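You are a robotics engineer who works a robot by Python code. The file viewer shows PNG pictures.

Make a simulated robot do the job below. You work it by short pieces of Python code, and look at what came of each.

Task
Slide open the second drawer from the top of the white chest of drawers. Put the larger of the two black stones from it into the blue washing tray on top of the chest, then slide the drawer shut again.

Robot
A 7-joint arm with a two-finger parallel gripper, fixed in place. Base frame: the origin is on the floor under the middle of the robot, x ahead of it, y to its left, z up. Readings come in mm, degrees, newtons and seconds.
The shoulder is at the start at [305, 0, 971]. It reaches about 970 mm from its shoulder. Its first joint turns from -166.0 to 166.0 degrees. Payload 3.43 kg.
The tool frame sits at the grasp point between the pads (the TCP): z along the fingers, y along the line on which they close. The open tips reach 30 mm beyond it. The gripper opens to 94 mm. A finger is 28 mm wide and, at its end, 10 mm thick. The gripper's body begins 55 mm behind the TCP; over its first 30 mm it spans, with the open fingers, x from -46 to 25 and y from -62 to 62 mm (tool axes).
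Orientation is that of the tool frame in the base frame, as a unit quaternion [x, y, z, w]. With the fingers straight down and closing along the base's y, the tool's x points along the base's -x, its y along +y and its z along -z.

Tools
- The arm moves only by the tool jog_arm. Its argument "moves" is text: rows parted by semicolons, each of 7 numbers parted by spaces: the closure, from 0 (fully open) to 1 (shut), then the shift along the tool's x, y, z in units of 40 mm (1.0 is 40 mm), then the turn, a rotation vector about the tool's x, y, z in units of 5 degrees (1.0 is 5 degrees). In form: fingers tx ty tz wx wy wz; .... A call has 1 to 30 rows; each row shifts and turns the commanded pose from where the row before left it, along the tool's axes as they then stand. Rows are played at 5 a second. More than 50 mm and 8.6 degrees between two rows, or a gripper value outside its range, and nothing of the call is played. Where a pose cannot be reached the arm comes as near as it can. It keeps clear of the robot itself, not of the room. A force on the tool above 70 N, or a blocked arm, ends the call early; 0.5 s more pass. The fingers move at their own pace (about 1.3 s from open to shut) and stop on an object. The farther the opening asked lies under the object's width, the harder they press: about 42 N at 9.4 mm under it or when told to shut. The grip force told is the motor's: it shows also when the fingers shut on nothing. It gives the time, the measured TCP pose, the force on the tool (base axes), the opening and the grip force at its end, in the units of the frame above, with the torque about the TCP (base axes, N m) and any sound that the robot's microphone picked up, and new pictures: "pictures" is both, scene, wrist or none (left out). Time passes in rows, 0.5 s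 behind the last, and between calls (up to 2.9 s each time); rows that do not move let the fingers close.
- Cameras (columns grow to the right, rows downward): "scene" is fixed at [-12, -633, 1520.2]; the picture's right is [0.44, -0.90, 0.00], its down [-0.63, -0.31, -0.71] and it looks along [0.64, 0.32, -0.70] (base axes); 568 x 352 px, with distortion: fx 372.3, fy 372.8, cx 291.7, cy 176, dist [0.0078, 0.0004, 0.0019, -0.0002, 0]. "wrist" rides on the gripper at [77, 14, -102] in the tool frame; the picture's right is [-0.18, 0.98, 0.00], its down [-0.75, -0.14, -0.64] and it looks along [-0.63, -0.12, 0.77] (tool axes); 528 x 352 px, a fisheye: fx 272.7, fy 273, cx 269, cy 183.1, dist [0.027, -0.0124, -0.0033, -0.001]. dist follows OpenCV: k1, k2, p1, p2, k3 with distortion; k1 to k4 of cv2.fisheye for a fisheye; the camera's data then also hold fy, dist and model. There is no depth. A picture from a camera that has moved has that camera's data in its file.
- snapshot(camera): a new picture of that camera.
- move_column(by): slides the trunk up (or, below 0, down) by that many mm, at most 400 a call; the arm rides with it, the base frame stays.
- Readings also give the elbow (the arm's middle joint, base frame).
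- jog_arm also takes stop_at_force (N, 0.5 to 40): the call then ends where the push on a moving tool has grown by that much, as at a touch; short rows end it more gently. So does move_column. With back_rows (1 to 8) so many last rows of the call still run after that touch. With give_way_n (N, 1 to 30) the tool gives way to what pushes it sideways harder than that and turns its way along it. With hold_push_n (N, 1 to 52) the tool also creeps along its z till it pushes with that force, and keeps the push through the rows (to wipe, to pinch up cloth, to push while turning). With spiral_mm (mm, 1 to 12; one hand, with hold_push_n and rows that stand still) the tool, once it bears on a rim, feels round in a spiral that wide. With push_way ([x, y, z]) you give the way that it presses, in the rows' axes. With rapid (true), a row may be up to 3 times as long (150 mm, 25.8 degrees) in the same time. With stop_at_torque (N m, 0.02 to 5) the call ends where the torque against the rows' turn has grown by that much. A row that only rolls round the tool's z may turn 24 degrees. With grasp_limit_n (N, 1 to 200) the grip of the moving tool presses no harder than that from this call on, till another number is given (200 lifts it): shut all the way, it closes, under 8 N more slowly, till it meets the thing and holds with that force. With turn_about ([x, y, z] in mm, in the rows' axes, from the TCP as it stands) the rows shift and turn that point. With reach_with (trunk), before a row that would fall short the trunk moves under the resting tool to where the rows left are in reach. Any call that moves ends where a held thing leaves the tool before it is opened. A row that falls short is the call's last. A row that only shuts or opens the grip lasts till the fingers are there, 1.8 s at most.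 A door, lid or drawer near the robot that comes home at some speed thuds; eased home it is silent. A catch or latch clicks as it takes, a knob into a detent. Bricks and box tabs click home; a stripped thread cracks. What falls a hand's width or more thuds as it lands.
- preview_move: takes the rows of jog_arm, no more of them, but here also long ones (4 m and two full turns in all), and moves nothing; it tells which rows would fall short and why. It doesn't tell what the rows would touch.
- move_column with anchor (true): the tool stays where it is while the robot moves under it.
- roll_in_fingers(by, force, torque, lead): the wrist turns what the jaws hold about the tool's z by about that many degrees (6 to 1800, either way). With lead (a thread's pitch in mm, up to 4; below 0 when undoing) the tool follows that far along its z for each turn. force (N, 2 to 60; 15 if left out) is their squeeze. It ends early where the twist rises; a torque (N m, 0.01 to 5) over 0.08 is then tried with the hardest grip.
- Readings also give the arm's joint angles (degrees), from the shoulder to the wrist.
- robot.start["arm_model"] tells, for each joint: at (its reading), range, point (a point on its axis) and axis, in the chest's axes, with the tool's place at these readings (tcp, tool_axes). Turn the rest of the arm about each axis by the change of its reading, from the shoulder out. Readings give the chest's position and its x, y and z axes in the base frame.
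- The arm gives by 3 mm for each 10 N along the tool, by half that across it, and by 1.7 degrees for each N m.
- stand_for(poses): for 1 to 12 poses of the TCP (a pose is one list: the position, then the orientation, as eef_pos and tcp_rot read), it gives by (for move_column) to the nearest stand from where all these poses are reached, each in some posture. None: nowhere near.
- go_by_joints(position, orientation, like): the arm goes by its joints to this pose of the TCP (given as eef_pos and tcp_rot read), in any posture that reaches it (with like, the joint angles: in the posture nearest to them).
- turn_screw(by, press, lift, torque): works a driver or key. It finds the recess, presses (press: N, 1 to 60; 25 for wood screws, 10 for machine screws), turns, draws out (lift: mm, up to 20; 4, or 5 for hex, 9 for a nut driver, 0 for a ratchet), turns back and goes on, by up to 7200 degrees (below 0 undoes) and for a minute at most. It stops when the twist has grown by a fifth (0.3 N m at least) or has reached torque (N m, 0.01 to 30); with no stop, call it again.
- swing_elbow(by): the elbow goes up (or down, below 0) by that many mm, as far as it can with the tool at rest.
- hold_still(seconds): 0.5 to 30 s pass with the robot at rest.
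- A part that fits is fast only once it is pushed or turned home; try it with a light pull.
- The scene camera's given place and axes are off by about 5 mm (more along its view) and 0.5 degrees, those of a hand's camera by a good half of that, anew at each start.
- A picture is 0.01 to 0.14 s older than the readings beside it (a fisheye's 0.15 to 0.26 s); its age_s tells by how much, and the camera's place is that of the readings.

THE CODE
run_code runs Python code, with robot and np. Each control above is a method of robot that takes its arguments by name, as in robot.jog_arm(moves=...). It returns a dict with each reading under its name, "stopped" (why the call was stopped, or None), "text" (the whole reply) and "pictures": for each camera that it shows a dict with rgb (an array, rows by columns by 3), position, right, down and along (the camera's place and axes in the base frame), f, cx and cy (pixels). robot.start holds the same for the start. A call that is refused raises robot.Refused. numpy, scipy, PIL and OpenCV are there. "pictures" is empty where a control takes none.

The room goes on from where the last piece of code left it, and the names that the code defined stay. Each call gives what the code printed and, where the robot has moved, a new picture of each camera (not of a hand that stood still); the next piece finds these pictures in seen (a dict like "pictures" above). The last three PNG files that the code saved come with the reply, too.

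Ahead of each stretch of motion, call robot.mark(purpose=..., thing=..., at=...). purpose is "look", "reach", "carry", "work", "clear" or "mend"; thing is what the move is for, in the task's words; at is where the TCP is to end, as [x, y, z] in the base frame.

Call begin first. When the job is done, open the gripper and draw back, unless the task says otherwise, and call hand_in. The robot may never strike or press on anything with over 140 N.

Request:
begin()

```text
The code runs in /workdir/runs/start0.
clock: 0.0
eef_pos: [349.8, -402.2, 1039.6]
tcp_rot: [0.001, 1.0, 0.0, 0.0]
ft_force: [0.1, -0.1, 0.1]
ft_torque: [0.03, -0.03, 0.01]
width: 94.0
grip_force: 0.0
joint angles: [24.9, 113.7, 64.0, 112.5, 57.5, 102.5, 33.3]
elbow: [617.8, -182.3, 1146.6]
trunk travel left (down, up): [-86.0, 404.0]
chest position: [307.4, -0.8, 969.0]
chest axes: [[1.0, 0.0, -0.0013], [0.0, 1.0, 0.0005], [0.0013, -0.0005, 1.0]]
at 0 s; pictures: scene, wrist
```

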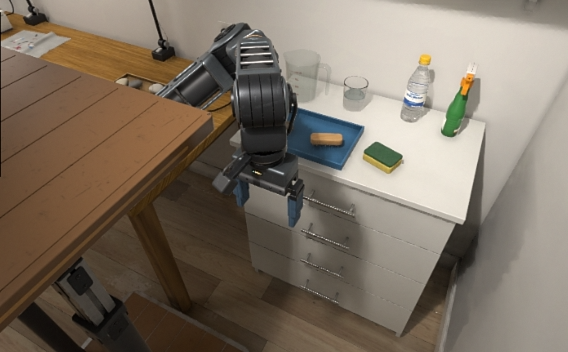

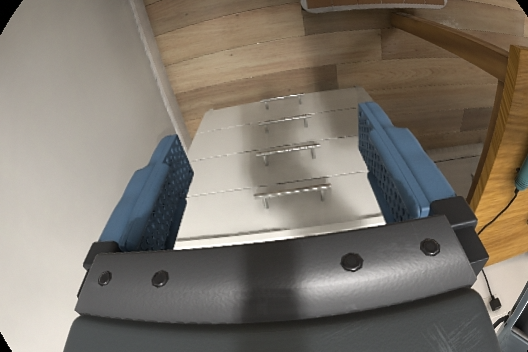

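```python
import pprint, cv2
from PIL import Image
s=robot.start
for k,v in s.items():
    if k!='pictures': print(k, ':', v)
for c,p in s['pictures'].items():
    print(c,{k:(v if k!='rgb' else v.shape) for k,v in p.items()})
    Image.fromarray(p['rgb']).resize((p['rgb'].shape[1]*3,p['rgb'].shape[0]*3),Image.LANCZOS).save(c+'0.png')
```

```text
stopped : None
text : clock: 0.0
eef_pos: [349.8, -402.2, 1039.6]
tcp_rot: [0.001, 1.0, 0.0, 0.0]
ft_force: [0.1, -0.1, 0.1]
ft_torque: [0.03, -0.03, 0.01]
width: 94.0
grip_force: 0.0
joint angles: [24.9, 113.7, 64.0, 112.5, 57.5, 102.5, 33.3]
elbow: [617.8, -182.3, 1146.6]
trunk travel left (down, up): [-86.0, 404.0]
chest position: [307.4, -0.8, 969.0]
chest axes: [[1.0, 0.0, -0.0013], [0.0, 1.0, 0.0005], [0.0013, -0.0005, 1.0]]
clock : 0.0
eef_pos : [349.8, -402.2, 1039.6]
tcp_rot : [0.001, 1.0, 0.0, 0.0]
ft_force : [0.1, -0.1, 0.1]
ft_torque : [0.03, -0.03, 0.01]
width : 94.0
grip_force : 0.0
joint angles : [24.9, 113.7, 64.0, 112.5, 57.5, 102.5, 33.3]
elbow : [617.8, -182.3, 1146.6]
trunk travel left (down, up) : [-86.0, 404.0]
chest position : [307.4, -0.8, 969.0]
chest axes : [[1.0, 0.0, -0.0013], [0.0, 1.0, 0.0005], [0.0013, -0.0005, 1.0]]
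arm_model : {'at': [24.95, 113.73, 64.02, 112.52, 57.46, 102.5, 33.32], 'range': [[-164.0, 164.0], [-84.0, 124.0], [-147.0, 147.0], [2.0, 147.0], [-164.0, 164.0], [-115.0, 115.0], [-172.0, 172.0]], 'point': [[-1.4, 0.6, 101.3], [-1.3, 0.5, 1.3], [98.9, -46.1, 50.0], [311.8, -183.8, 179.5], [240.3, -270.1, 224.7], [42.1, -400.4, 277.0], [42.2, -400.4, 207.0]], 'axis': [[0.0013, -0.0005, -1.0], [-0.4218, -0.9067, -0.0001], [0.8295, -0.3859, 0.4037], [0.1443, -0.5502, -0.8225], [-0.8161, -0.5362, 0.2155], [0.5494, -0.8356, 0.0014], [0.0016, -0.0005, -1.0]], 'slides': [False, False, False, False, False, False, False], 'tcp': [42.4, -400.5, 72.0], 'tool_axes': [[-1.0, -0.0001, -0.0016], [-0.0001, 1.0, -0.0005], [0.0016, -0.0005, -1.0]]}
scene {'position': array([ -12. , -633. , 1520.2]), 'right': array([ 0.4441, -0.896 ,  0.    ]), 'down': array([-0.6316, -0.313 , -0.7093]), 'along': array([ 0.6355,  0.315 , -0.7049]), 'f': 372.3, 'cx': 291.7, 'cy': 176.0, 'fy': 372.8, 'dist': array([ 0.0078,  0.0004,  0.0019, -0.0002,  0.    ]), 'model': 'radial', 'age_s': 0.128, 'rgb': (352, 568, 3)}
wrist {'position': array([ 273.1, -385.8, 1143.3]), 'right': array([1.830e-01, 9.831e-01, 2.000e-04]), 'down': array([ 0.7549, -0.1406,  0.6406]), 'along': array([ 0.6298, -0.1171, -0.7678]), 'f': 272.7, 'cx': 269.0, 'cy': 183.1, 'fy': 273.0, 'dist': array([ 0.027 , -0.0124, -0.0033, -0.001 ]), 'model': 'fisheye', 'age_s': 0.204, 'rgb': (352, 528, 3)}
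at 0 s; pictures: scene0.png, wrist0.png
```

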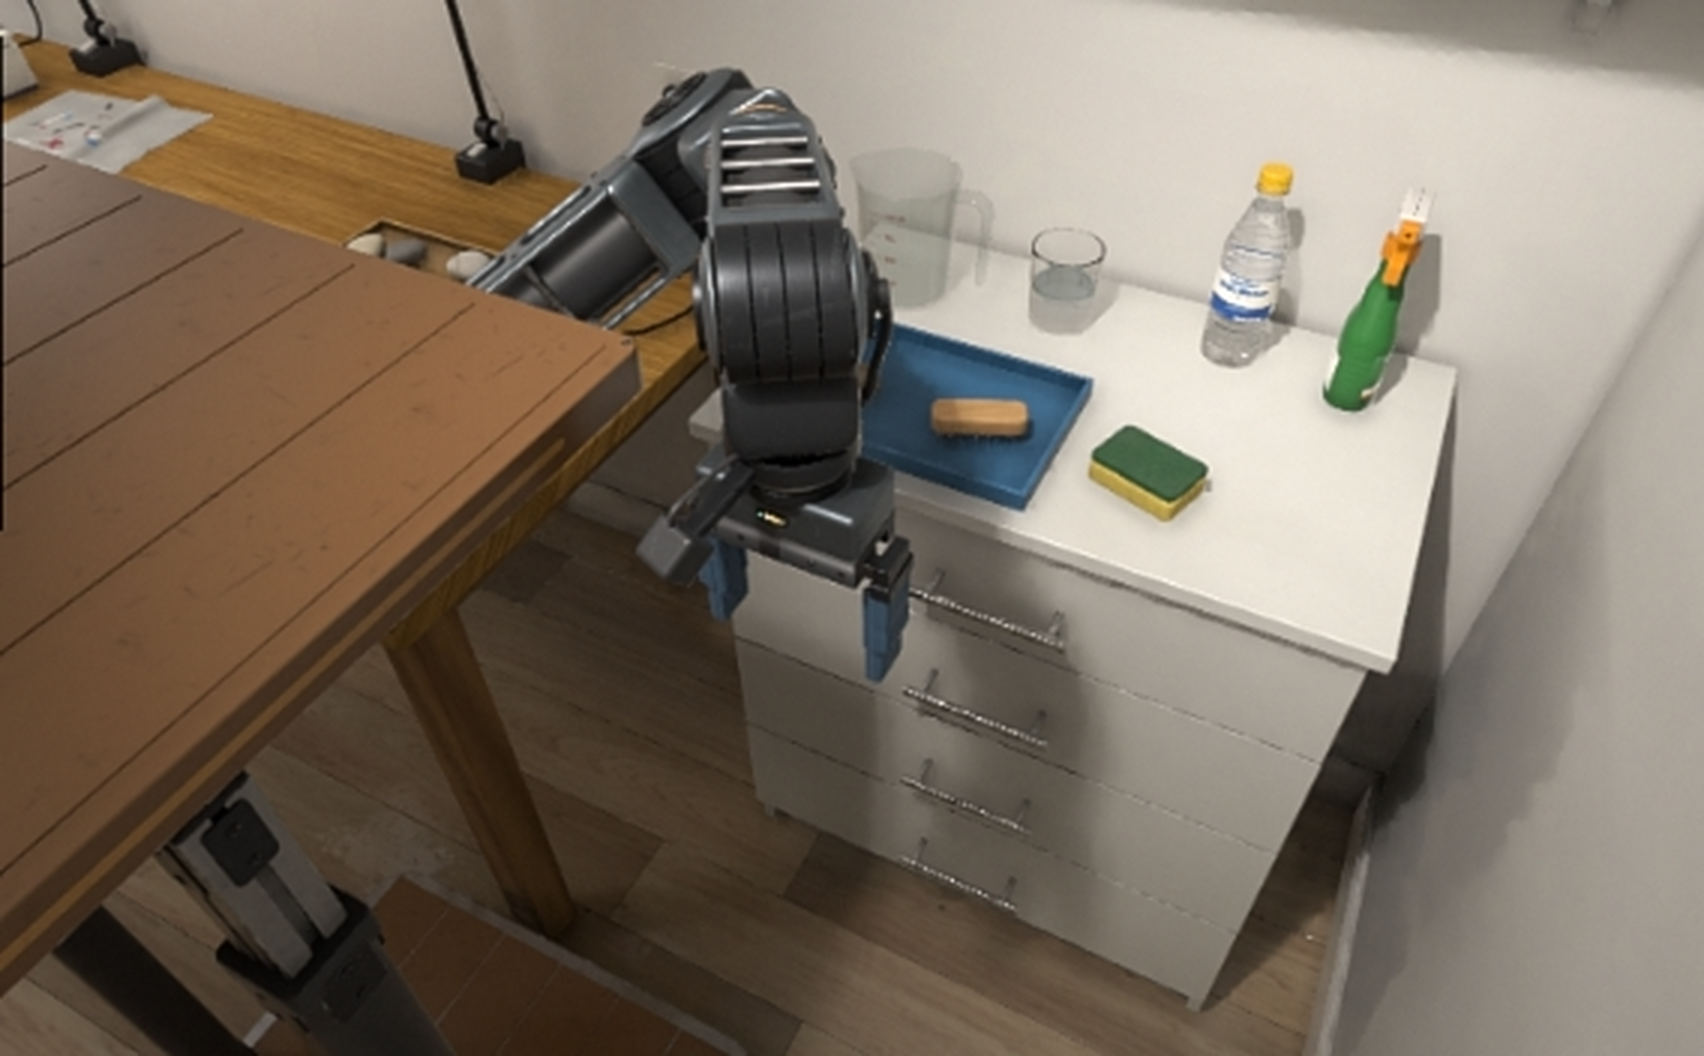

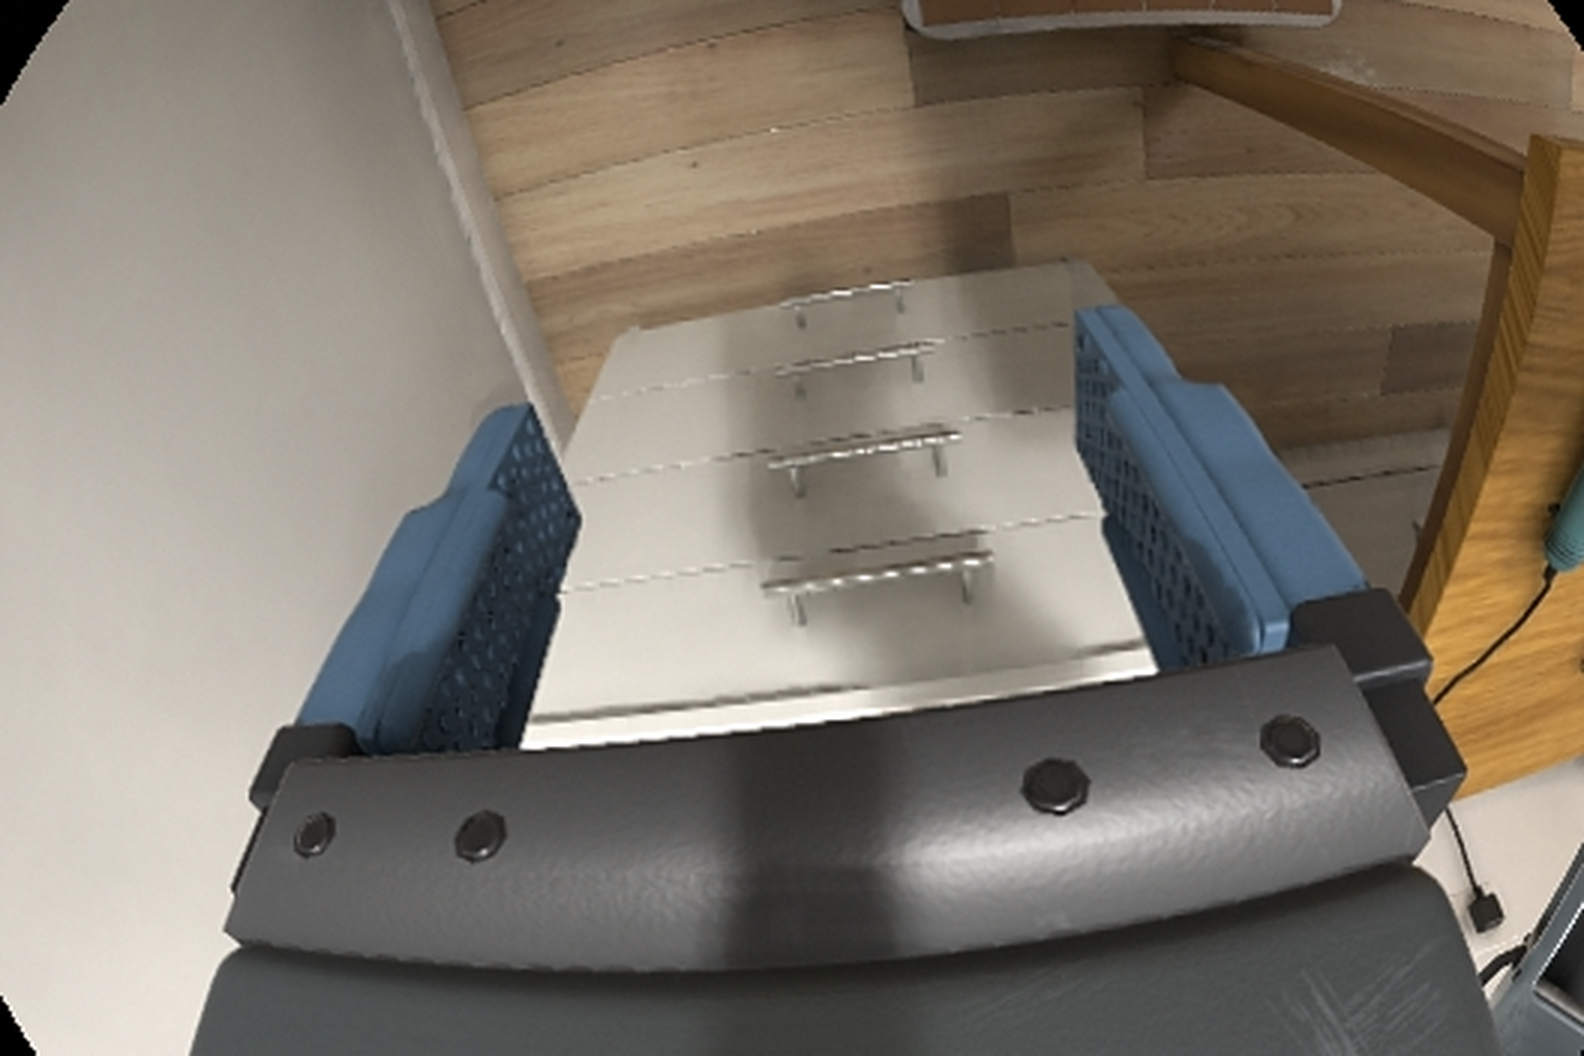

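```python
from scipy.spatial.transform import Rotation as R, Slerp
from PIL import ImageDraw
def Kmat(p): return np.array([[p['f'],0,p['cx']],[0,p.get('fy',p['f']),p['cy']],[0,0,1.]])
def camR(p): return np.array([p['right'],p['down'],p['along']],float)
def ray(p,u,v):
    pts=np.array([[[u,v]]],float)
    if p['model']=='fisheye': n=cv2.fisheye.undistortPoints(pts,Kmat(p),np.array(p['dist'],float))[0,0]
    else: n=cv2.undistortPoints(pts,Kmat(p),np.array(p['dist'],float))[0,0]
    d=camR(p).T@np.array([n[0],n[1],1.]); return np.array(p['position'],float),d/np.linalg.norm(d)
def proj(p,X):
    X=np.atleast_2d(np.array(X,float)); c=(X-p['position'])@camR(p).T
    if p['model']=='fisheye': uv=cv2.fisheye.projectPoints(c.reshape(-1,1,3),np.zeros(3),np.zeros(3),Kmat(p),np.array(p['dist'],float))[0]
    else: uv=cv2.projectPoints(c.reshape(-1,1,3),np.zeros(3),np.zeros(3),Kmat(p),np.array(p['dist'],float))[0]
    return uv.reshape(-1,2)
def tri(*rays):
    A=np.zeros((3,3));b=np.zeros(3)
    for o,d in rays:
        M=np.eye(3)-np.outer(d,d);A+=M;b+=M@o
    X=np.linalg.solve(A,b)
    return X,[float(np.linalg.norm((np.eye(3)-np.outer(d,d))@(X-o))) for o,d in rays]
def onplane(p,u,v,axis,val):
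    o,d=ray(p,u,v); return o+d*(val-o[axis])/d[axis]
def crop(p,box,k,name,step=10,marks=None,gain=1.0):
    x0,y0,x1,y1=box
    a=np.clip(p['rgb'][y0:y1,x0:x1].astype(float)*gain,0,255).astype(np.uint8)
    im=Image.fromarray(a).resize(((x1-x0)*k,(y1-y0)*k),Image.BICUBIC)
    d=ImageDraw.Draw(im)
    for x in range((x0//step+1)*step,x1,step):
        X=(x-x0+.5)*k; d.line([X,0,X,8],fill='red'); d.text((X+2,8),str(x),fill='red')
    for y in range((y0//step+1)*step,y1,step):
        Y=(y-y0+.5)*k; d.line([0,Y,8,Y],fill='red'); d.text((10,Y-5),str(y),fill='red')
    if marks is not None:
        for u,v in marks:
            X=(u-x0+.5)*k;Y=(v-y0+.5)*k; d.ellipse([X-3,Y-3,X+3,Y+3],outline='lime')
    im.save(name)
S0=s['pictures']['scene'];W0=s['pictures']['wrist']
crop(S0,(280,180,380,310),9,'a.png');crop(W0,(235,85,355,220),9,'b.png')
```

```text
at 0 s; pictures: a.png, b.png
```

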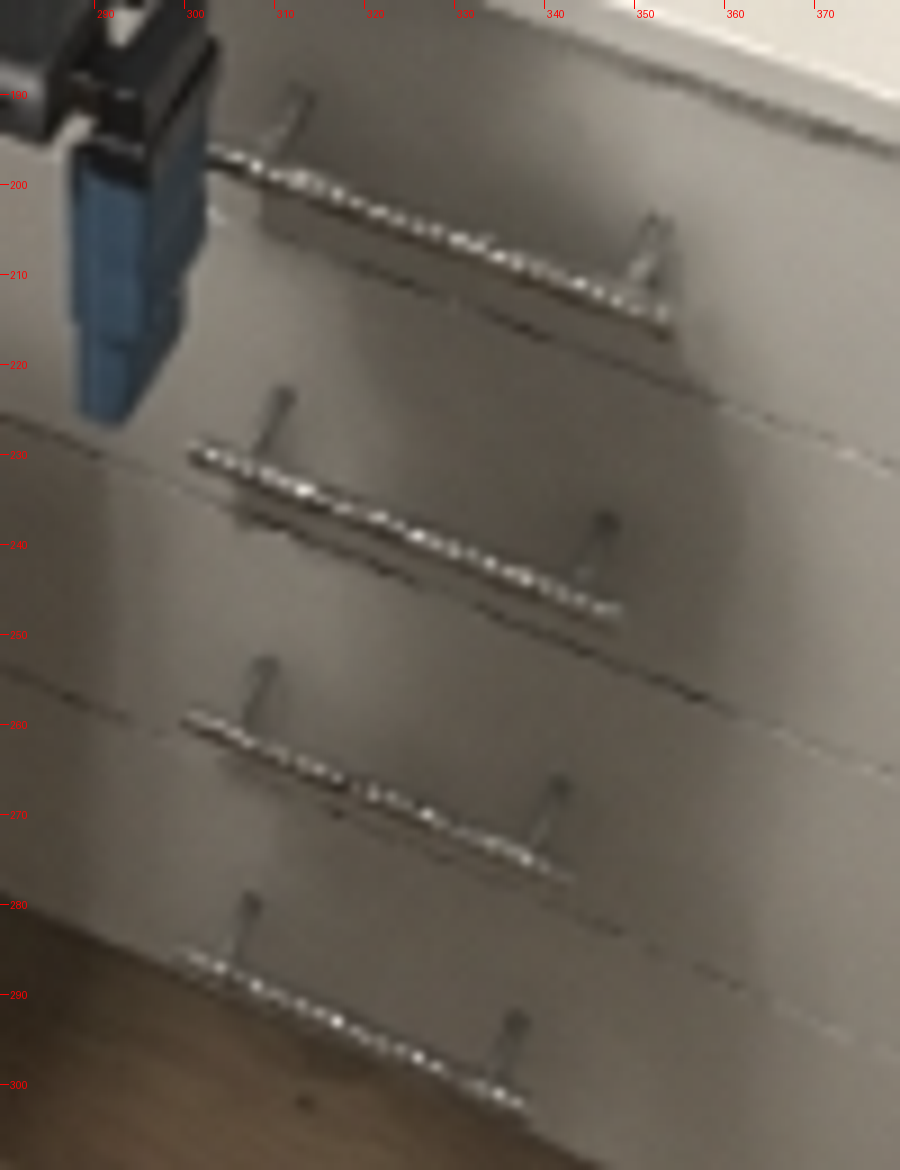

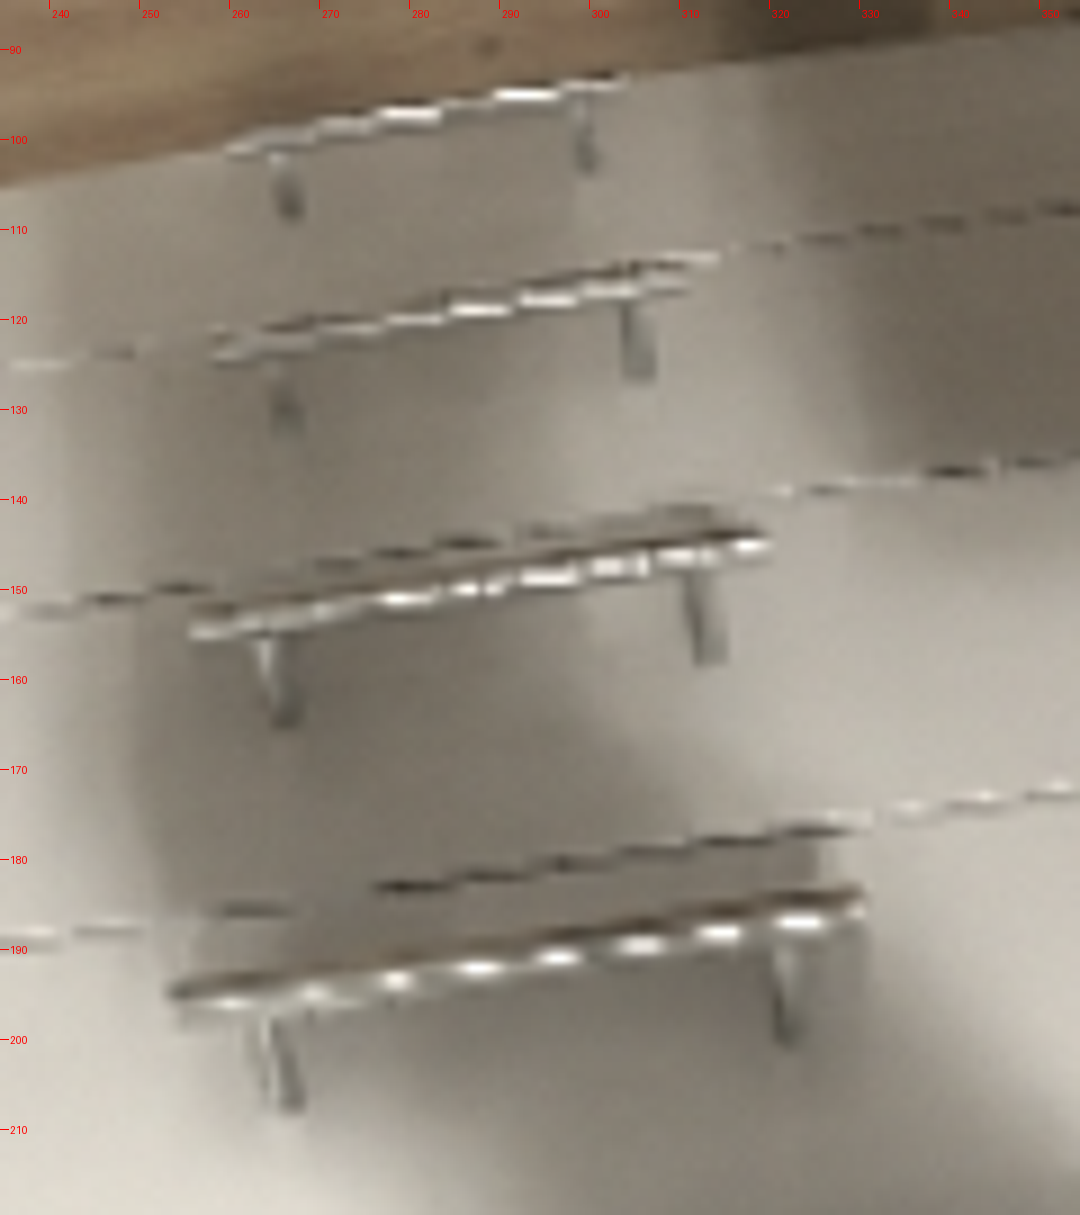

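```python
np.set_printoptions(precision=1,suppress=True)
pairs={
'h1 R end':((354,215.5),(253.5,195.8)),
'h1 Lpost base':((313,190),(322,200)),
'h1 Rpost base':((352.7,204),(266.7,207)),
'h2 L end':((300.7,229.8),(319.7,144.5)),
'h2 R end':((348.5,248),(255.5,154)),
'h2 Lpost base':((311,223.3),(313.3,157.5)),
'h2 Rpost base':((347,237.3),(266.2,164.5)),
'h3 L end':((300,259.5),(311,115.5)),
'h3 R end':((343,277.5),(258,123.5)),
'h3 Lpost':((309,253.3),(305.5,126)),
'h3 Rpost':((341.7,266.7),(266.4,132)),
'h4 Lpost':((307.5,279.8),(299.7,103)),
'h4 Rpost':((336.8,292.8),(266.7,108)),
'bottom R':((1205/3,997/3),(625/3,330/3)),
'bottom L':((757/3,800/3),(1090/3,262/3)),
}
for k,(a,b) in pairs.items():
    X,e=tri(ray(S0,*a),ray(W0,*b)); print(k,X,np.array(e))
crop(S0,(220,40,500,240),5,'a.png',step=20)
```

```text
h1 R end [ 665.8 -493.8  699.3] [0.9 0.9]
h1 Lpost base [ 718.1 -344.2  685.7] [2.6 2.6]
h1 Rpost base [ 714.4 -473.8  689.1] [1.5 1.5]
h2 L end [ 689.4 -319.2  499.9] [0.3 0.3]
h2 R end [ 664.9 -495.2  538.4] [1.1 1.1]
h2 Lpost base [ 724.2 -341.6  508.3] [0.2 0.2]
h2 Rpost base [ 710.6 -475.1  527.3] [0. 0.]
h3 L end [ 685.2 -320.9  324. ] [1.1 1.1]
h3 R end [ 666.  -494.8  359.5] [0.9 0.9]
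h3 Lpost [ 711.  -344.8  344.9] [1.8 1.8]
h3 Rpost [ 704.9 -474.9  355.9] [1.9 1.9]
h4 Lpost [ 705.5 -346.5  164.5] [2.3 2.3]
h4 Rpost [ 699.1 -474.4  176.2] [2.2 2.2]
bottom R [ 723.6 -747.3   36.5] [8.9 8.9]
bottom L [764.  -30.5 -51.8] [6.2 6.2]
at 0 s; pictures: a.png
```

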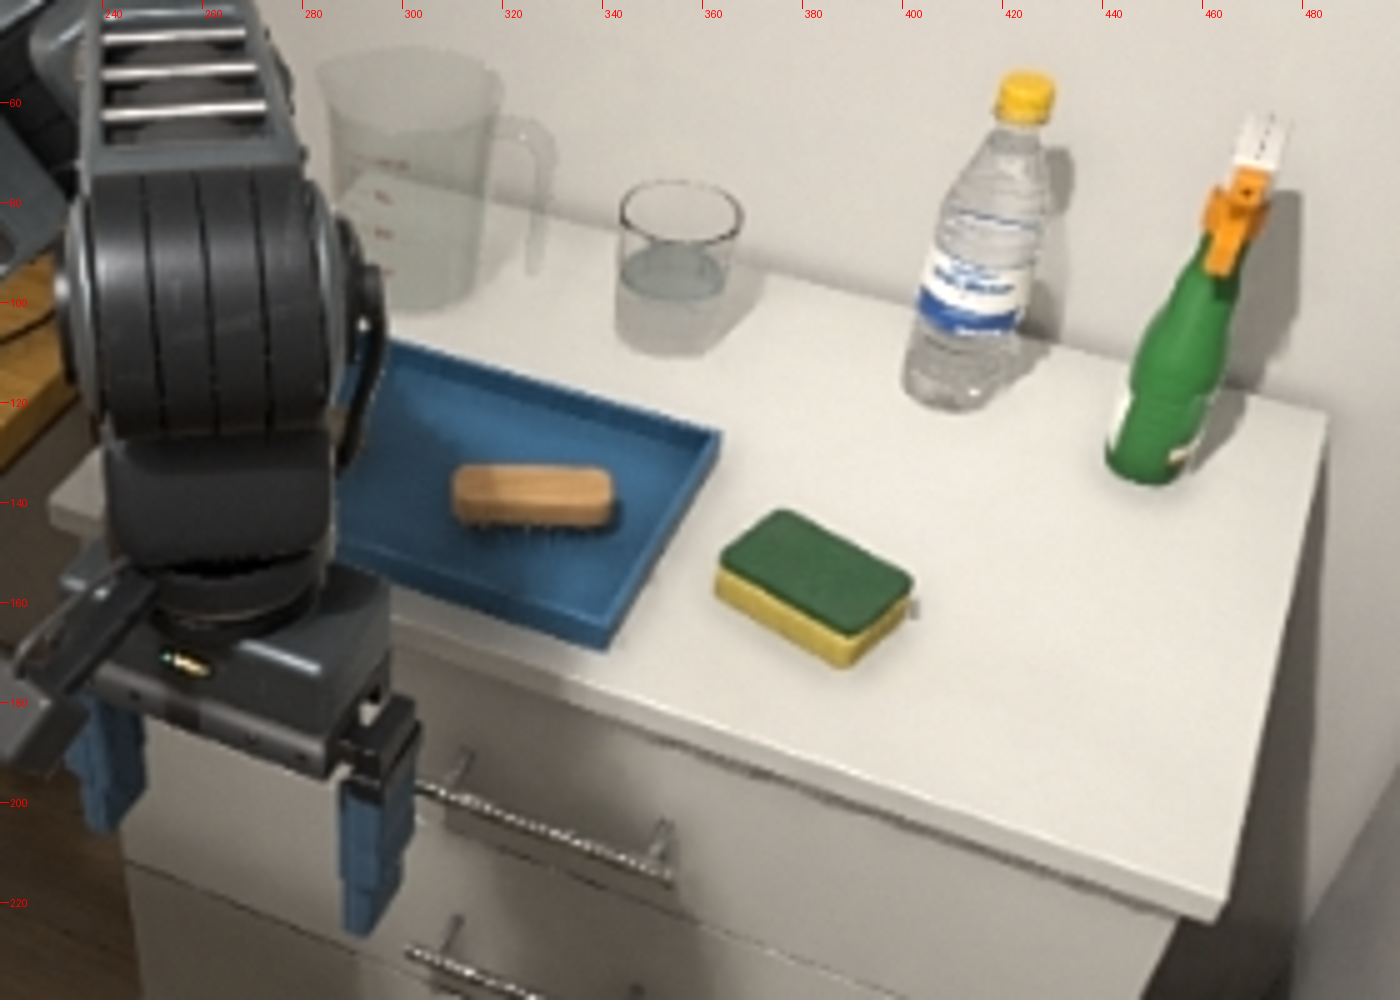

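```python
crop(S0,(370,200,480,345),8,'a.png',gain=1.3);crop(S0,(222,125,302,285),7,'b.png',gain=1.8)
crop(W0,(165,75,395,260),6,'c.png')
print(onplane(S0,1196/3-.3,1011/3-.3,2,0),onplane(S0,768/3,817/3,2,0))
```

```text
[ 728.1 -746.1    0. ] [724.5 -84.9   0. ]
at 0 s; pictures: a.png, b.png, c.png
```

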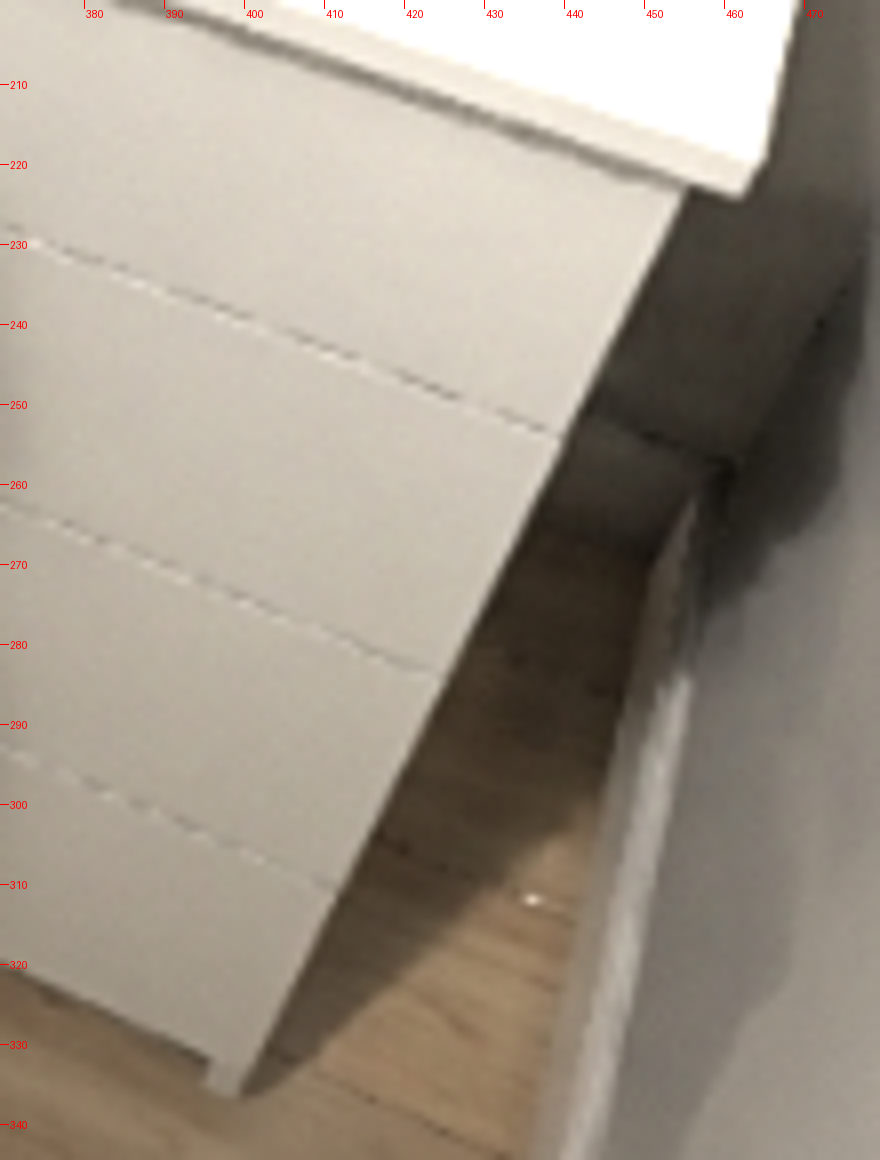

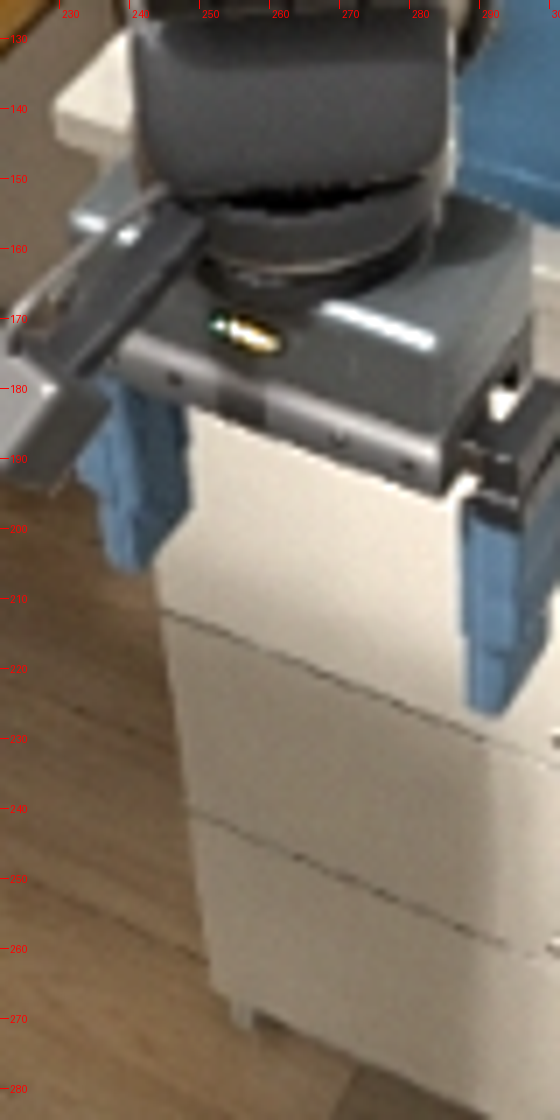

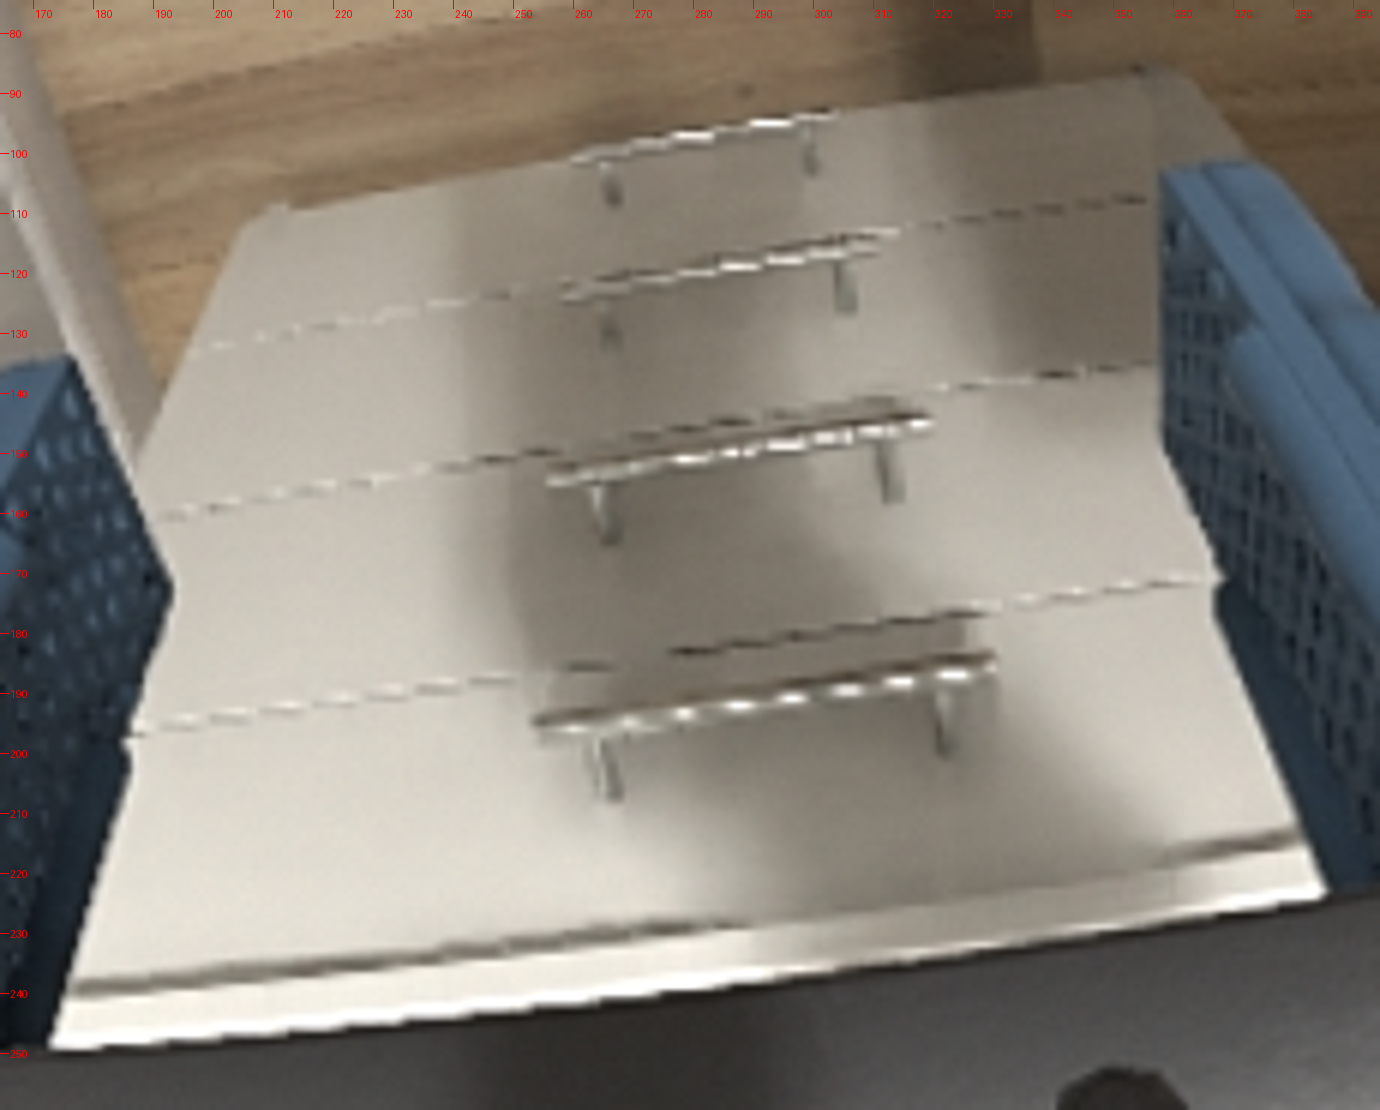

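```python
from scipy.optimize import least_squares
def adj(p,dv):
    q=dict(p); Rm=R.from_rotvec(np.radians(dv[3:6])).as_matrix()
    q['position']=np.array(p['position'])+dv[:3]
    for k in('right','down','along'): q[k]=Rm@np.array(p[k])
    return q
names=['x0','y0','psi','W','h','zb','zh','d','L','P','zt','ov','ovx','fi','fy']
init=[710,-410,0,345,172,80,90,40,88,64,800,10,10,25,20]
def model(m):
    x0,y0,psi,W,h,zb,zh,d,L,P,zt,ov,ovx,fi,fy=m
    Rm=R.from_euler('z',psi,degrees=True).as_matrix()
    return lambda a,b,z: Rm@np.array([a,b,0])+[x0,y0,z]
def obs(m):
    x0,y0,psi,W,h,zb,zh,d,L,P,zt,ov,ovx,fi,fy=m
    F=model(m); H=lambda i: zb+zh+(4-i)*h
    sc=[(F(-d,-L,H(1)),(354,215.5)),(F(0,P,H(1)),(313,190)),(F(0,-P,H(1)),(352.7,204)),
        (F(-d,L,H(2)),(300.7,229.8)),(F(-d,-L,H(2)),(348.5,248)),(F(0,P,H(2)),(311,223.3)),(F(0,-P,H(2)),(347,237.3)),
        (F(-d,L,H(3)),(300,259.5)),(F(-d,-L,H(3)),(343,277.7)),(F(0,P,H(3)),(309,253.3)),(F(0,-P,H(3)),(341.7,266.7)),
        (F(0,P,H(4)),(307.5,279.8)),(F(0,-P,H(4)),(336.8,292.8)),
        (F(0,-W,zb+3*h),(440,254.5)),(F(0,-W,zb+2*h),(425,284.5)),(F(0,-W,zb+h),(412,311)),
        (F(0,W,zb+2*h),(244.6,211.7)),(F(0,W,zb+h),(248.6,240.6)),(F(0,W,zb),(252,266.5)),
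        (F(-ovx,-W-ov,zt),(465,219.5)),(F(-ovx,W+ov,zt),(229,140)),
        (F(fi,-W+fy,0),(398.7,337)),(F(fi,W-fy,0),(254.7,271.3))]
    wr=[(F(-d,-L,H(1)),(253.5,195.8)),(F(-d,L,H(1)),(330.5,185)),(F(0,P,H(1)),(322,200)),(F(0,-P,H(1)),(266.7,207)),
        (F(-d,L,H(2)),(319.7,144.5)),(F(-d,-L,H(2)),(255.5,154)),(F(0,P,H(2)),(313.3,157.5)),(F(0,-P,H(2)),(266.2,164.5)),
        (F(-d,L,H(3)),(311,115.3)),(F(-d,-L,H(3)),(258,123.5)),(F(0,P,H(3)),(305.5,126)),(F(0,-P,H(3)),(266.4,132)),
        (F(0,P,H(4)),(299.7,103)),(F(0,-P,H(4)),(266.7,108)),
        (F(0,-W,zb),(205,112)),(F(0,W,zb),(362,86.5)),(F(0,-W,zb+h),(195,133.5))]
    return sc,wr
def res(x):
    m=x[:15];a=adj(S0,x[15:21]);b=adj(W0,x[21:27])
    sc,wr=obs(m)
    r=[(proj(a,[o[0] for o in sc])-[o[1] for o in sc]).ravel()/.6,(proj(b,[o[0] for o in wr])-[o[1] for o in wr]).ravel()/.6,
       x[15:18]/5,x[18:21]/.4,x[21:24]/3,x[24:27]/.3,[(m[13]-25)/10,(m[12]-8)/8]]
    return np.concatenate(r)
sol=least_squares(res,np.r_[init,np.zeros(12)])
cov=np.linalg.inv(sol.jac.T@sol.jac)
for n,v,e in zip(names,sol.x,np.sqrt(np.diag(cov))): print(n,round(v,1),'+-',round(e,1))
print(np.round(sol.x[15:],2).tolist(),sol.cost); print(sol.fun)
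m=sol.x[:15];F=model(m);print('h2',F(-m[7],0,m[5]+m[6]+2*m[4]))
Sa=adj(S0,sol.x[15:21])
for n,uv in dict(trayFR=(341,169),trayBR=(363.5,130),backR=(485,122),jug=(302,95),glass=(354,104),brush=(326,146)).items(): print(n,onplane(Sa,*uv,2,m[10]))
```

```text
x0 713.2 +- 6.5
y0 -407.4 +- 3.5
psi 0.0 +- 0.3
W 334.4 +- 2.7
h 173.4 +- 1.5
zb 98.4 +- 9.2
zh 84.5 +- 1.8
d 37.3 +- 0.9
L 85.1 +- 0.9
P 64.2 +- 0.7
zt 792.0 +- 6.1
ov 17.3 +- 2.1
ovx 5.2 +- 4.1
fi 24.4 +- 5.0
fy -2.6 +- 2.7
[-3.79, -0.79, 2.62, 0.21, -0.39, 0.04, 1.37, 0.28, -1.66, 0.1, -0.61, 0.02] 72.19400890641734
[ 2.2 -2.2 -0.3 -2.   0.2 -1.8 -0.5  0.7  0.6  2.4 -0.4  1.9 -0.4  1.8
 -0.6 -0.   1.   0.8  0.2  0.9  0.1  1.2  0.4 -2.1  1.4 -1.8 -1.2 -0.2
 -1.2  1.7  0.  -0.2 -0.5  2.4 -0.8  0.  -1.1 -4.   0.1 -0.5 -0.3  0.6
  0.6  0.3  0.8  0.3  0.5  2.3  0.2  2.2  0.1 -0.2 -0.7  0.9 -1.3 -1.7
  1.4 -1.7 -1.4 -2.6  0.5 -2.9 -0.8 -1.   0.3 -0.9 -0.2 -0.5  0.5 -0.5
  0.6  1.9  0.3  2.5 -0.9  1.6  0.3  1.8  1.  -0.3 -0.8 -0.2  0.5  0.5
 -1.   0.1  0.5  0.1 -0.6  0.3 -2.   0.1 -0.1 -0.4]
h2 [ 675.9 -407.4  529.7]
trayFR [ 741.3 -415.2  792. ]
trayBR [ 944.6 -414.3  792. ]
backR [1163.6 -758.   792. ]
jug [1043.6 -149.1  792. ]
glass [1072.1 -336.8  792. ]
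brush [ 817.  -337.3  792. ]
at 0 s; pictures: none, as the robot has not moved
```

```python
am=s['arm_model']
def fk(q,chest=None):
    chest=np.array(s['chest position']) if chest is None else np.array(chest)
    CA=np.array(s['chest axes']).T
    Rm=np.eye(3);t=np.zeros(3);pts=[]
    for i in range(7):
        p=np.array(am['point'][i]);a=np.array(am['axis'][i]);a=a/np.linalg.norm(a)
        pts.append(chest+CA@(Rm@p+t))
        Ri=R.from_rotvec(a*np.radians(q[i]-am['at'][i])).as_matrix()
        t=t+Rm@(p-Ri@p);Rm=Rm@Ri
    return chest+CA@(Rm@np.array(am['tcp'])+t),CA@Rm@np.array(am['tool_axes']).T,np.array(pts)
def frame(z,x):
    z=np.array(z,float);z/=np.linalg.norm(z);x=np.array(x,float);x-=z*(x@z);x/=np.linalg.norm(x)
    return R.from_matrix(np.c_[x,np.cross(z,x),z])
def rows_from(p0,r0,poses):
    out=[];p=np.array(p0,float);r=r0
    for pp,rr,g in poses:
        dt=r.inv().apply(np.array(pp)-p)/40; dw=np.degrees((r.inv()*rr).as_rotvec())/5
        out.append('%.4f %.4f %.4f %.4f %.4f %.4f %.4f'%(g,*dt,*dw));p=np.array(pp,float);r=rr
    return '; '.join(out)
def track(q,poses,chest=None):
    q=np.array(q,float);out=[]
    for pp,rr,g in poses:
        for it in range(30):
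            p,Rm,pts=fk(q,chest)
            e=np.r_[(np.array(pp)-p)/300,(rr*R.from_matrix(Rm).inv()).as_rotvec()]
            if np.linalg.norm(e)<1e-4:break
            J=np.zeros((6,7))
            for j in range(7):
                q2=q.copy();q2[j]+=.01;p2,R2,_=fk(q2,chest)
                J[:,j]=np.r_[(p2-p)/300,R.from_matrix(R2@Rm.T).as_rotvec()]/np.radians(.01)
            q+=np.degrees(J.T@np.linalg.solve(J@J.T+1e-4*np.eye(6),e))
        out.append((q.copy(),pts[3],pts[5]))
    return out
cur=dict(s)
P=lambda r=None: np.array((r or cur)['eef_pos'],float)
Q=lambda r=None: R.from_quat((r or cur)['tcp_rot'])
print('desk leg',onplane(Sa,184,310,2,0),'base corner',onplane(Sa,134,293,2,50))
for z in (750,800,850,900): print('desk corner',onplane(Sa,130,211,2,z),onplane(Sa,232,113,2,z),onplane(W0,511,45,2,z))
for z in (1100,1150,1200): print('plate',onplane(Sa,211,113,2,z),onplane(Sa,0,305,2,z),onplane(Sa,0,47,2,z))
print('wall',onplane(Sa,451,268,2,0),onplane(Sa,436,343,2,0))
for tilt in (0,20,35):
  for sx in (1,-1):
    t=np.radians(tilt);rg=frame([np.cos(t),0,-np.sin(t)],[0,sx,0])
    pg=np.array([666,-407,532.]);sl=Slerp([0,1],R.concatenate([Q(),rg]))
    pre=pg-rg.apply([0,0,90])
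    poses=[(P()+(pre-P())*u,sl(u),.4) for u in np.linspace(0,1,21)[1:]]+[(pg,rg,.4)]+[(pg-[d,0,0],rg,.4) for d in (100,200,300)]
    r=robot.preview_move(moves=rows_from(P(),Q(),poses));print(tilt,sx,r['text'])
    tr=track(cur['joint angles'],poses)
    for i in (9,19,20,23):print('   ',*tr[i])
```

```text
desk leg [442.6 107.6   0. ] base corner [394.1 322.5  50. ]
desk corner [376.5  49.4 750. ] [885.5  53.1 750. ] [361.6  33.4 750. ]
desk corner [351.1   5.2 800. ] [827.2   8.6 800. ] [350.3 -19.9 800. ]
desk corner [325.7 -39.  850. ] [768.8 -35.8 850. ] [339.1 -73.2 850. ]
desk corner [300.4 -83.2 900. ] [710.5 -80.2 900. ] [ 327.8 -126.5  900. ]
plate [ 459.  -221.1 1100. ] [  20.  -226.9 1100. ] [ 461.1  417.  1100. ]
plate [ 402.9 -269.9 1150. ] [  15.8 -275.  1150. ] [ 404.7  292.7 1150. ]
plate [ 346.7 -318.7 1200. ] [  11.5 -323.2 1200. ] [ 348.3  168.5 1200. ]
wall [1160.3 -878.5    0. ] [ 781.  -882.4    0. ]
0 1 would fall short: row 18, 19, 20, 21, 22, 23, 24 (row 18: joint 3, 6 at its end (1 is at the shoulder); short by 8.0 mm and 2.0 degrees; another posture of the arm reaches the last pose; with reach_with the robot looks for a place from which the rows are in reach)
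    [ 37.3 101.4 106.3 115.1  89.1 118.6  67.1] [ 599.3 -270.5 1039.4] [ 326.2 -472.9  922.5]
    [ 57.5  79.1 155.4  88.1 126.8 115.1  96.7] [ 501.6 -336.8  859.4] [ 371. -407.  532.]
    [ 52.1  81.1 161.   84.  131.8 106.4 100. ] [ 536.8 -317.8  871.8] [ 461.  -407.1  532. ]
    [ 73.8  70.8 139.8  84.6 115.8 131.5  91.8] [ 385.  -363.2  809.6] [ 161.  -407.1  532. ]
0 -1 would fall short: row 17, 18, 19, 20, 21, 22, 23, 24 (row 17: joint 3, 6 at its end (1 is at the shoulder); short by 5.0 mm and 1.0 degrees; the last pose is in reach with the trunk moved by -50.0 mm; with reach_with the robot looks for a place from which the rows are in reach)
    [ 29.4 109.  110.3 139.4 122.1 101.2 -27.3] [ 623.6 -221.5 1088.5] [ 326.2 -336.2  922.4]
    [ 44.4  71.3 141.6  88.1 149.8 126.2 -68.9] [ 554.8 -277.7  812.5] [ 371. -407.  532.]
    [ 39.2  74.8 146.2  84.  152.6 116.1 -66.7] [ 586.9 -257.6  833.6] [ 461. -407.  532.]
    [ 63.   60.2 126.5  84.6 143.6 144.1 -72.8] [ 431.8 -315.4  749.8] [ 161. -407.  532.]
20 1 every row is in reach
    [ 31.  100.9  99.  118.1  89.5 114.3  73.2] [ 626.2 -237.8 1040.1] [ 352.  -457.2  963.5]
    [ 44.8  87.5 144.4 103.1 131.4 106.4 103.1] [ 574.7 -298.9  920.9] [ 388.8 -407.1  632.9]
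    [ 40.4  86.5 149.7  94.7 137.1  96.3 107.4] [ 597.8 -274.7  912.2] [ 473.4 -407.1  602.1]
    [ 63.7  73.1 131.4  96.7 121.5 123.4  94. ] [ 447.1 -352.1  828.5] [ 173.4 -407.1  602.1]
20 -1 every row is in reach
    [ 23.4 109.5 102.4 136.9 112.   94.4 -21.7] [ 642.1 -187.  1096.8] [ 352.  -351.9  963.5]
    [ 36.   80.  134.9 103.1 143.8 115.1 -66.8] [ 606.9 -253.   873.4] [ 388.8 -407.   632.9]
    [ 31.9  80.5 139.8  94.7 148.3 103.4 -63.2] [ 626.  -228.7  874.3] [ 473.4 -407.   602.1]
    [ 56.5  64.1 122.7  96.7 137.7 133.1 -75.8] [ 473.7 -312.8  775.5] [ 173.4 -407.   602.1]
35 1 every row is in reach
    [ 26.1  99.4  93.6 119.6  89.5 111.3  78. ] [ 646.3 -210.2 1033.6] [ 378.3 -445.7  989.8]
    [ 33.   90.6 134.6 109.9 132.7  98.5 112.6] [ 628.9 -243.2  947.2] [ 424.4 -407.1  701.2]
    [ 29.9  87.4 139.7  99.4 138.6  88.4 117.1] [ 641.3 -221.9  922.3] [ 498.1 -407.1  649.6]
    [ 54.8  73.  125.2 104.3 126.  117.   98.4] [ 498.2 -328.   830.8] [ 198.1 -407.1  649.6]
35 -1 every row is in reach
    [ 18.9 108.7  97.3 134.1 104.6  90.6 -16.1] [ 656.  -160.9 1094.8] [ 378.3 -363.4  989.7]
    [ 27.9  84.8 128.4 109.9 139.1 104.5 -61.1] [ 644.5 -213.8  909.4] [ 424.3 -407.   701.2]
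    [ 24.8  82.6 133.5  99.4 144.5  93.3 -56.8] [ 653.8 -192.   891.8] [ 498.1 -407.   649.6]
    [ 50.4  66.5 119.9 104.3 134.9 123.5 -75.3] [ 510.4 -300.7  792.1] [ 198.1 -407.   649.6]
at 0 s; pictures: scene, wrist
```

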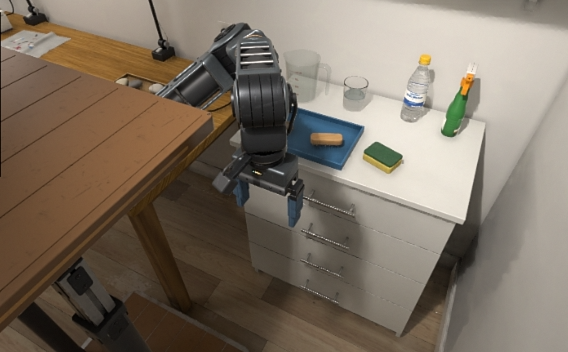

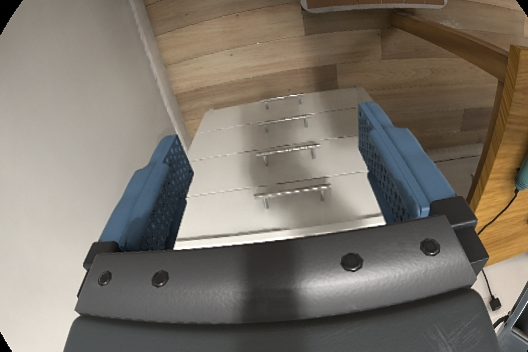

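```python
def ease(n,a=.25):
    t=(np.arange(2000)+.5)/2000; v=np.minimum(1,np.minimum(t,1-t)/a); v=np.sin(v*np.pi/2); c=np.r_[0,np.cumsum(v)];c/=c[-1]
    return np.interp(np.linspace(0,1,n+1)[1:],np.linspace(0,1,2001),c)
def bez(ctrl,us):
    from math import comb
    ctrl=np.array(ctrl,float);n=len(ctrl)-1;t=np.linspace(0,1,500)[:,None]
    C=sum(comb(n,i)*t**i*(1-t)**(n-i)*ctrl[i] for i in range(n+1))
    L=np.r_[0,np.cumsum(np.linalg.norm(np.diff(C,axis=0),axis=1))];L/=L[-1]
    return np.array([[np.interp(u,L,C[:,k]) for k in range(3)] for u in us])
clo=lambda w: 1-w/94
def steps(p0,r0,poses):
    ps=[np.array(p0)]+[np.array(x[0]) for x in poses];rs=[r0]+[x[1] for x in poses]
    return max(np.linalg.norm(b-a) for a,b in zip(ps,ps[1:])),max(np.degrees((a.inv()*b).magnitude()) for a,b in zip(rs,rs[1:]))
def go(poses,p0=None,r0=None,**kw):
    global cur
    r=robot.jog_arm(moves=rows_from(P() if p0 is None else p0,Q() if r0 is None else r0,poses),**kw);cur=r;print(r['text']);return r
t=np.radians(40);rH=frame([np.cos(t),0,-np.sin(t)],[0,1,0]);zH=rH.apply([0,0,1])
bar=np.array([676,-407.4,530]);pre=bar-zH*80
us=ease(18);sl=Slerp([0,1],R.concatenate([Q(),rH]))
pts=bez([P(),pre-zH*110,pre],us)
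poses=[(p,sl(u),clo(36)*u) for p,u in zip(pts,us)]
print(steps(P(),Q(),poses))
ext=poses+[(bar-zH*15-[d,0,0],rH,.6) for d in (0,100,200,300,340)]
pv=robot.preview_move(moves=rows_from(P(),Q(),ext));print(pv['text'])
if 'every row' in pv['text']:
    robot.mark(purpose='reach',thing='handle of the second drawer from the top',at=(bar-zH*15).tolist())
    go(poses);print(pre,rH.as_quat().round(3).tolist())
```

```text
(np.float64(36.08878894425431), np.float64(6.802158282335332))
every row is in reach
clock: 5.0
eef_pos: [614.0, -405.6, 583.6]
tcp_rot: [0.64, 0.643, 0.298, 0.298]
ft_force: [0.0, 0.1, 0.1]
ft_torque: [-0.01, -0.02, 0.0]
width: 35.5
grip_force: 0.0
joint angles: [30.9, 94.0, 135.9, 109.7, 130.4, 89.9, 114.2]
elbow: [640.9, -230.6, 972.9]
joints allow a turn about the tool's z of: [60.0, -320.0]
trunk travel left (down, up): [-86.0, 404.0]
chest position: [305.0, -0.6, 972.5]
chest axes: [[1.0, 0.0, -0.0014], [0.0, 1.0, 0.0006], [0.0014, -0.0006, 1.0]]
[ 614.7 -407.4  581.4] [0.641, 0.641, 0.299, 0.299]
at 5 s; pictures: scene, wrist
```

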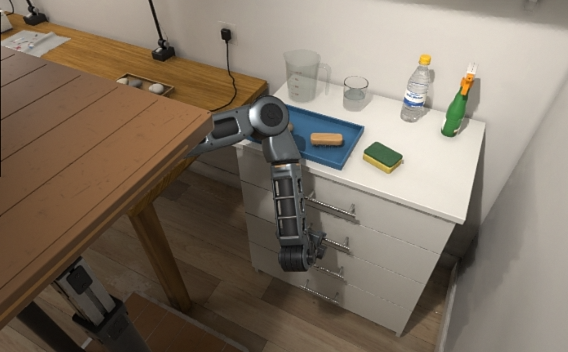

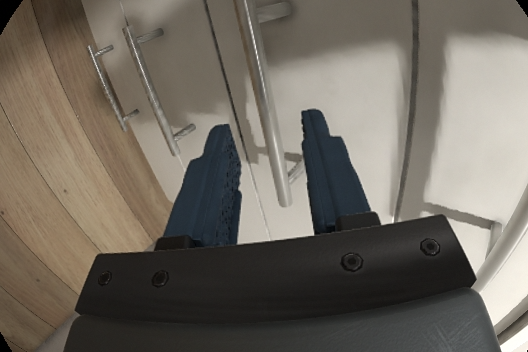

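```python
W1=seen['wrist'];S1=seen['scene']
print({k:v for k,v in W1.items() if k!='rgb'})
x0,y0,psi,W,h,zb,zh,d,L,Pp,zt,ov,ovx,fi,fy=m
mk=[]
for i in (2,3,4):
    z=zb+zh+(4-i)*h
    mk+=[F(-d,L,z),F(-d,-L,z),F(0,Pp,z),F(0,-Pp,z),F(-d,0,z)]
crop(W1,(70,0,330,230),5,'a.png',marks=proj(W1,mk),gain=1.3)
crop(W1,(220,0,330,110),9,'b.png',gain=1.3);crop(W1,(230,110,340,220),9,'c.png',gain=1.3)
```

```text
{'position': array([ 545.8, -326. ,  660.4]), 'right': array([ 0.6, -0.2,  0.8]), 'down': array([-0.6, -0.8,  0.3]), 'along': array([ 0.5, -0.6, -0.6]), 'f': 272.7, 'cx': 269.0, 'cy': 183.1, 'fy': 273.0, 'dist': array([ 0., -0., -0., -0.]), 'model': 'fisheye', 'age_s': 0.229}
at 5 s; pictures: a.png, b.png, c.png
```

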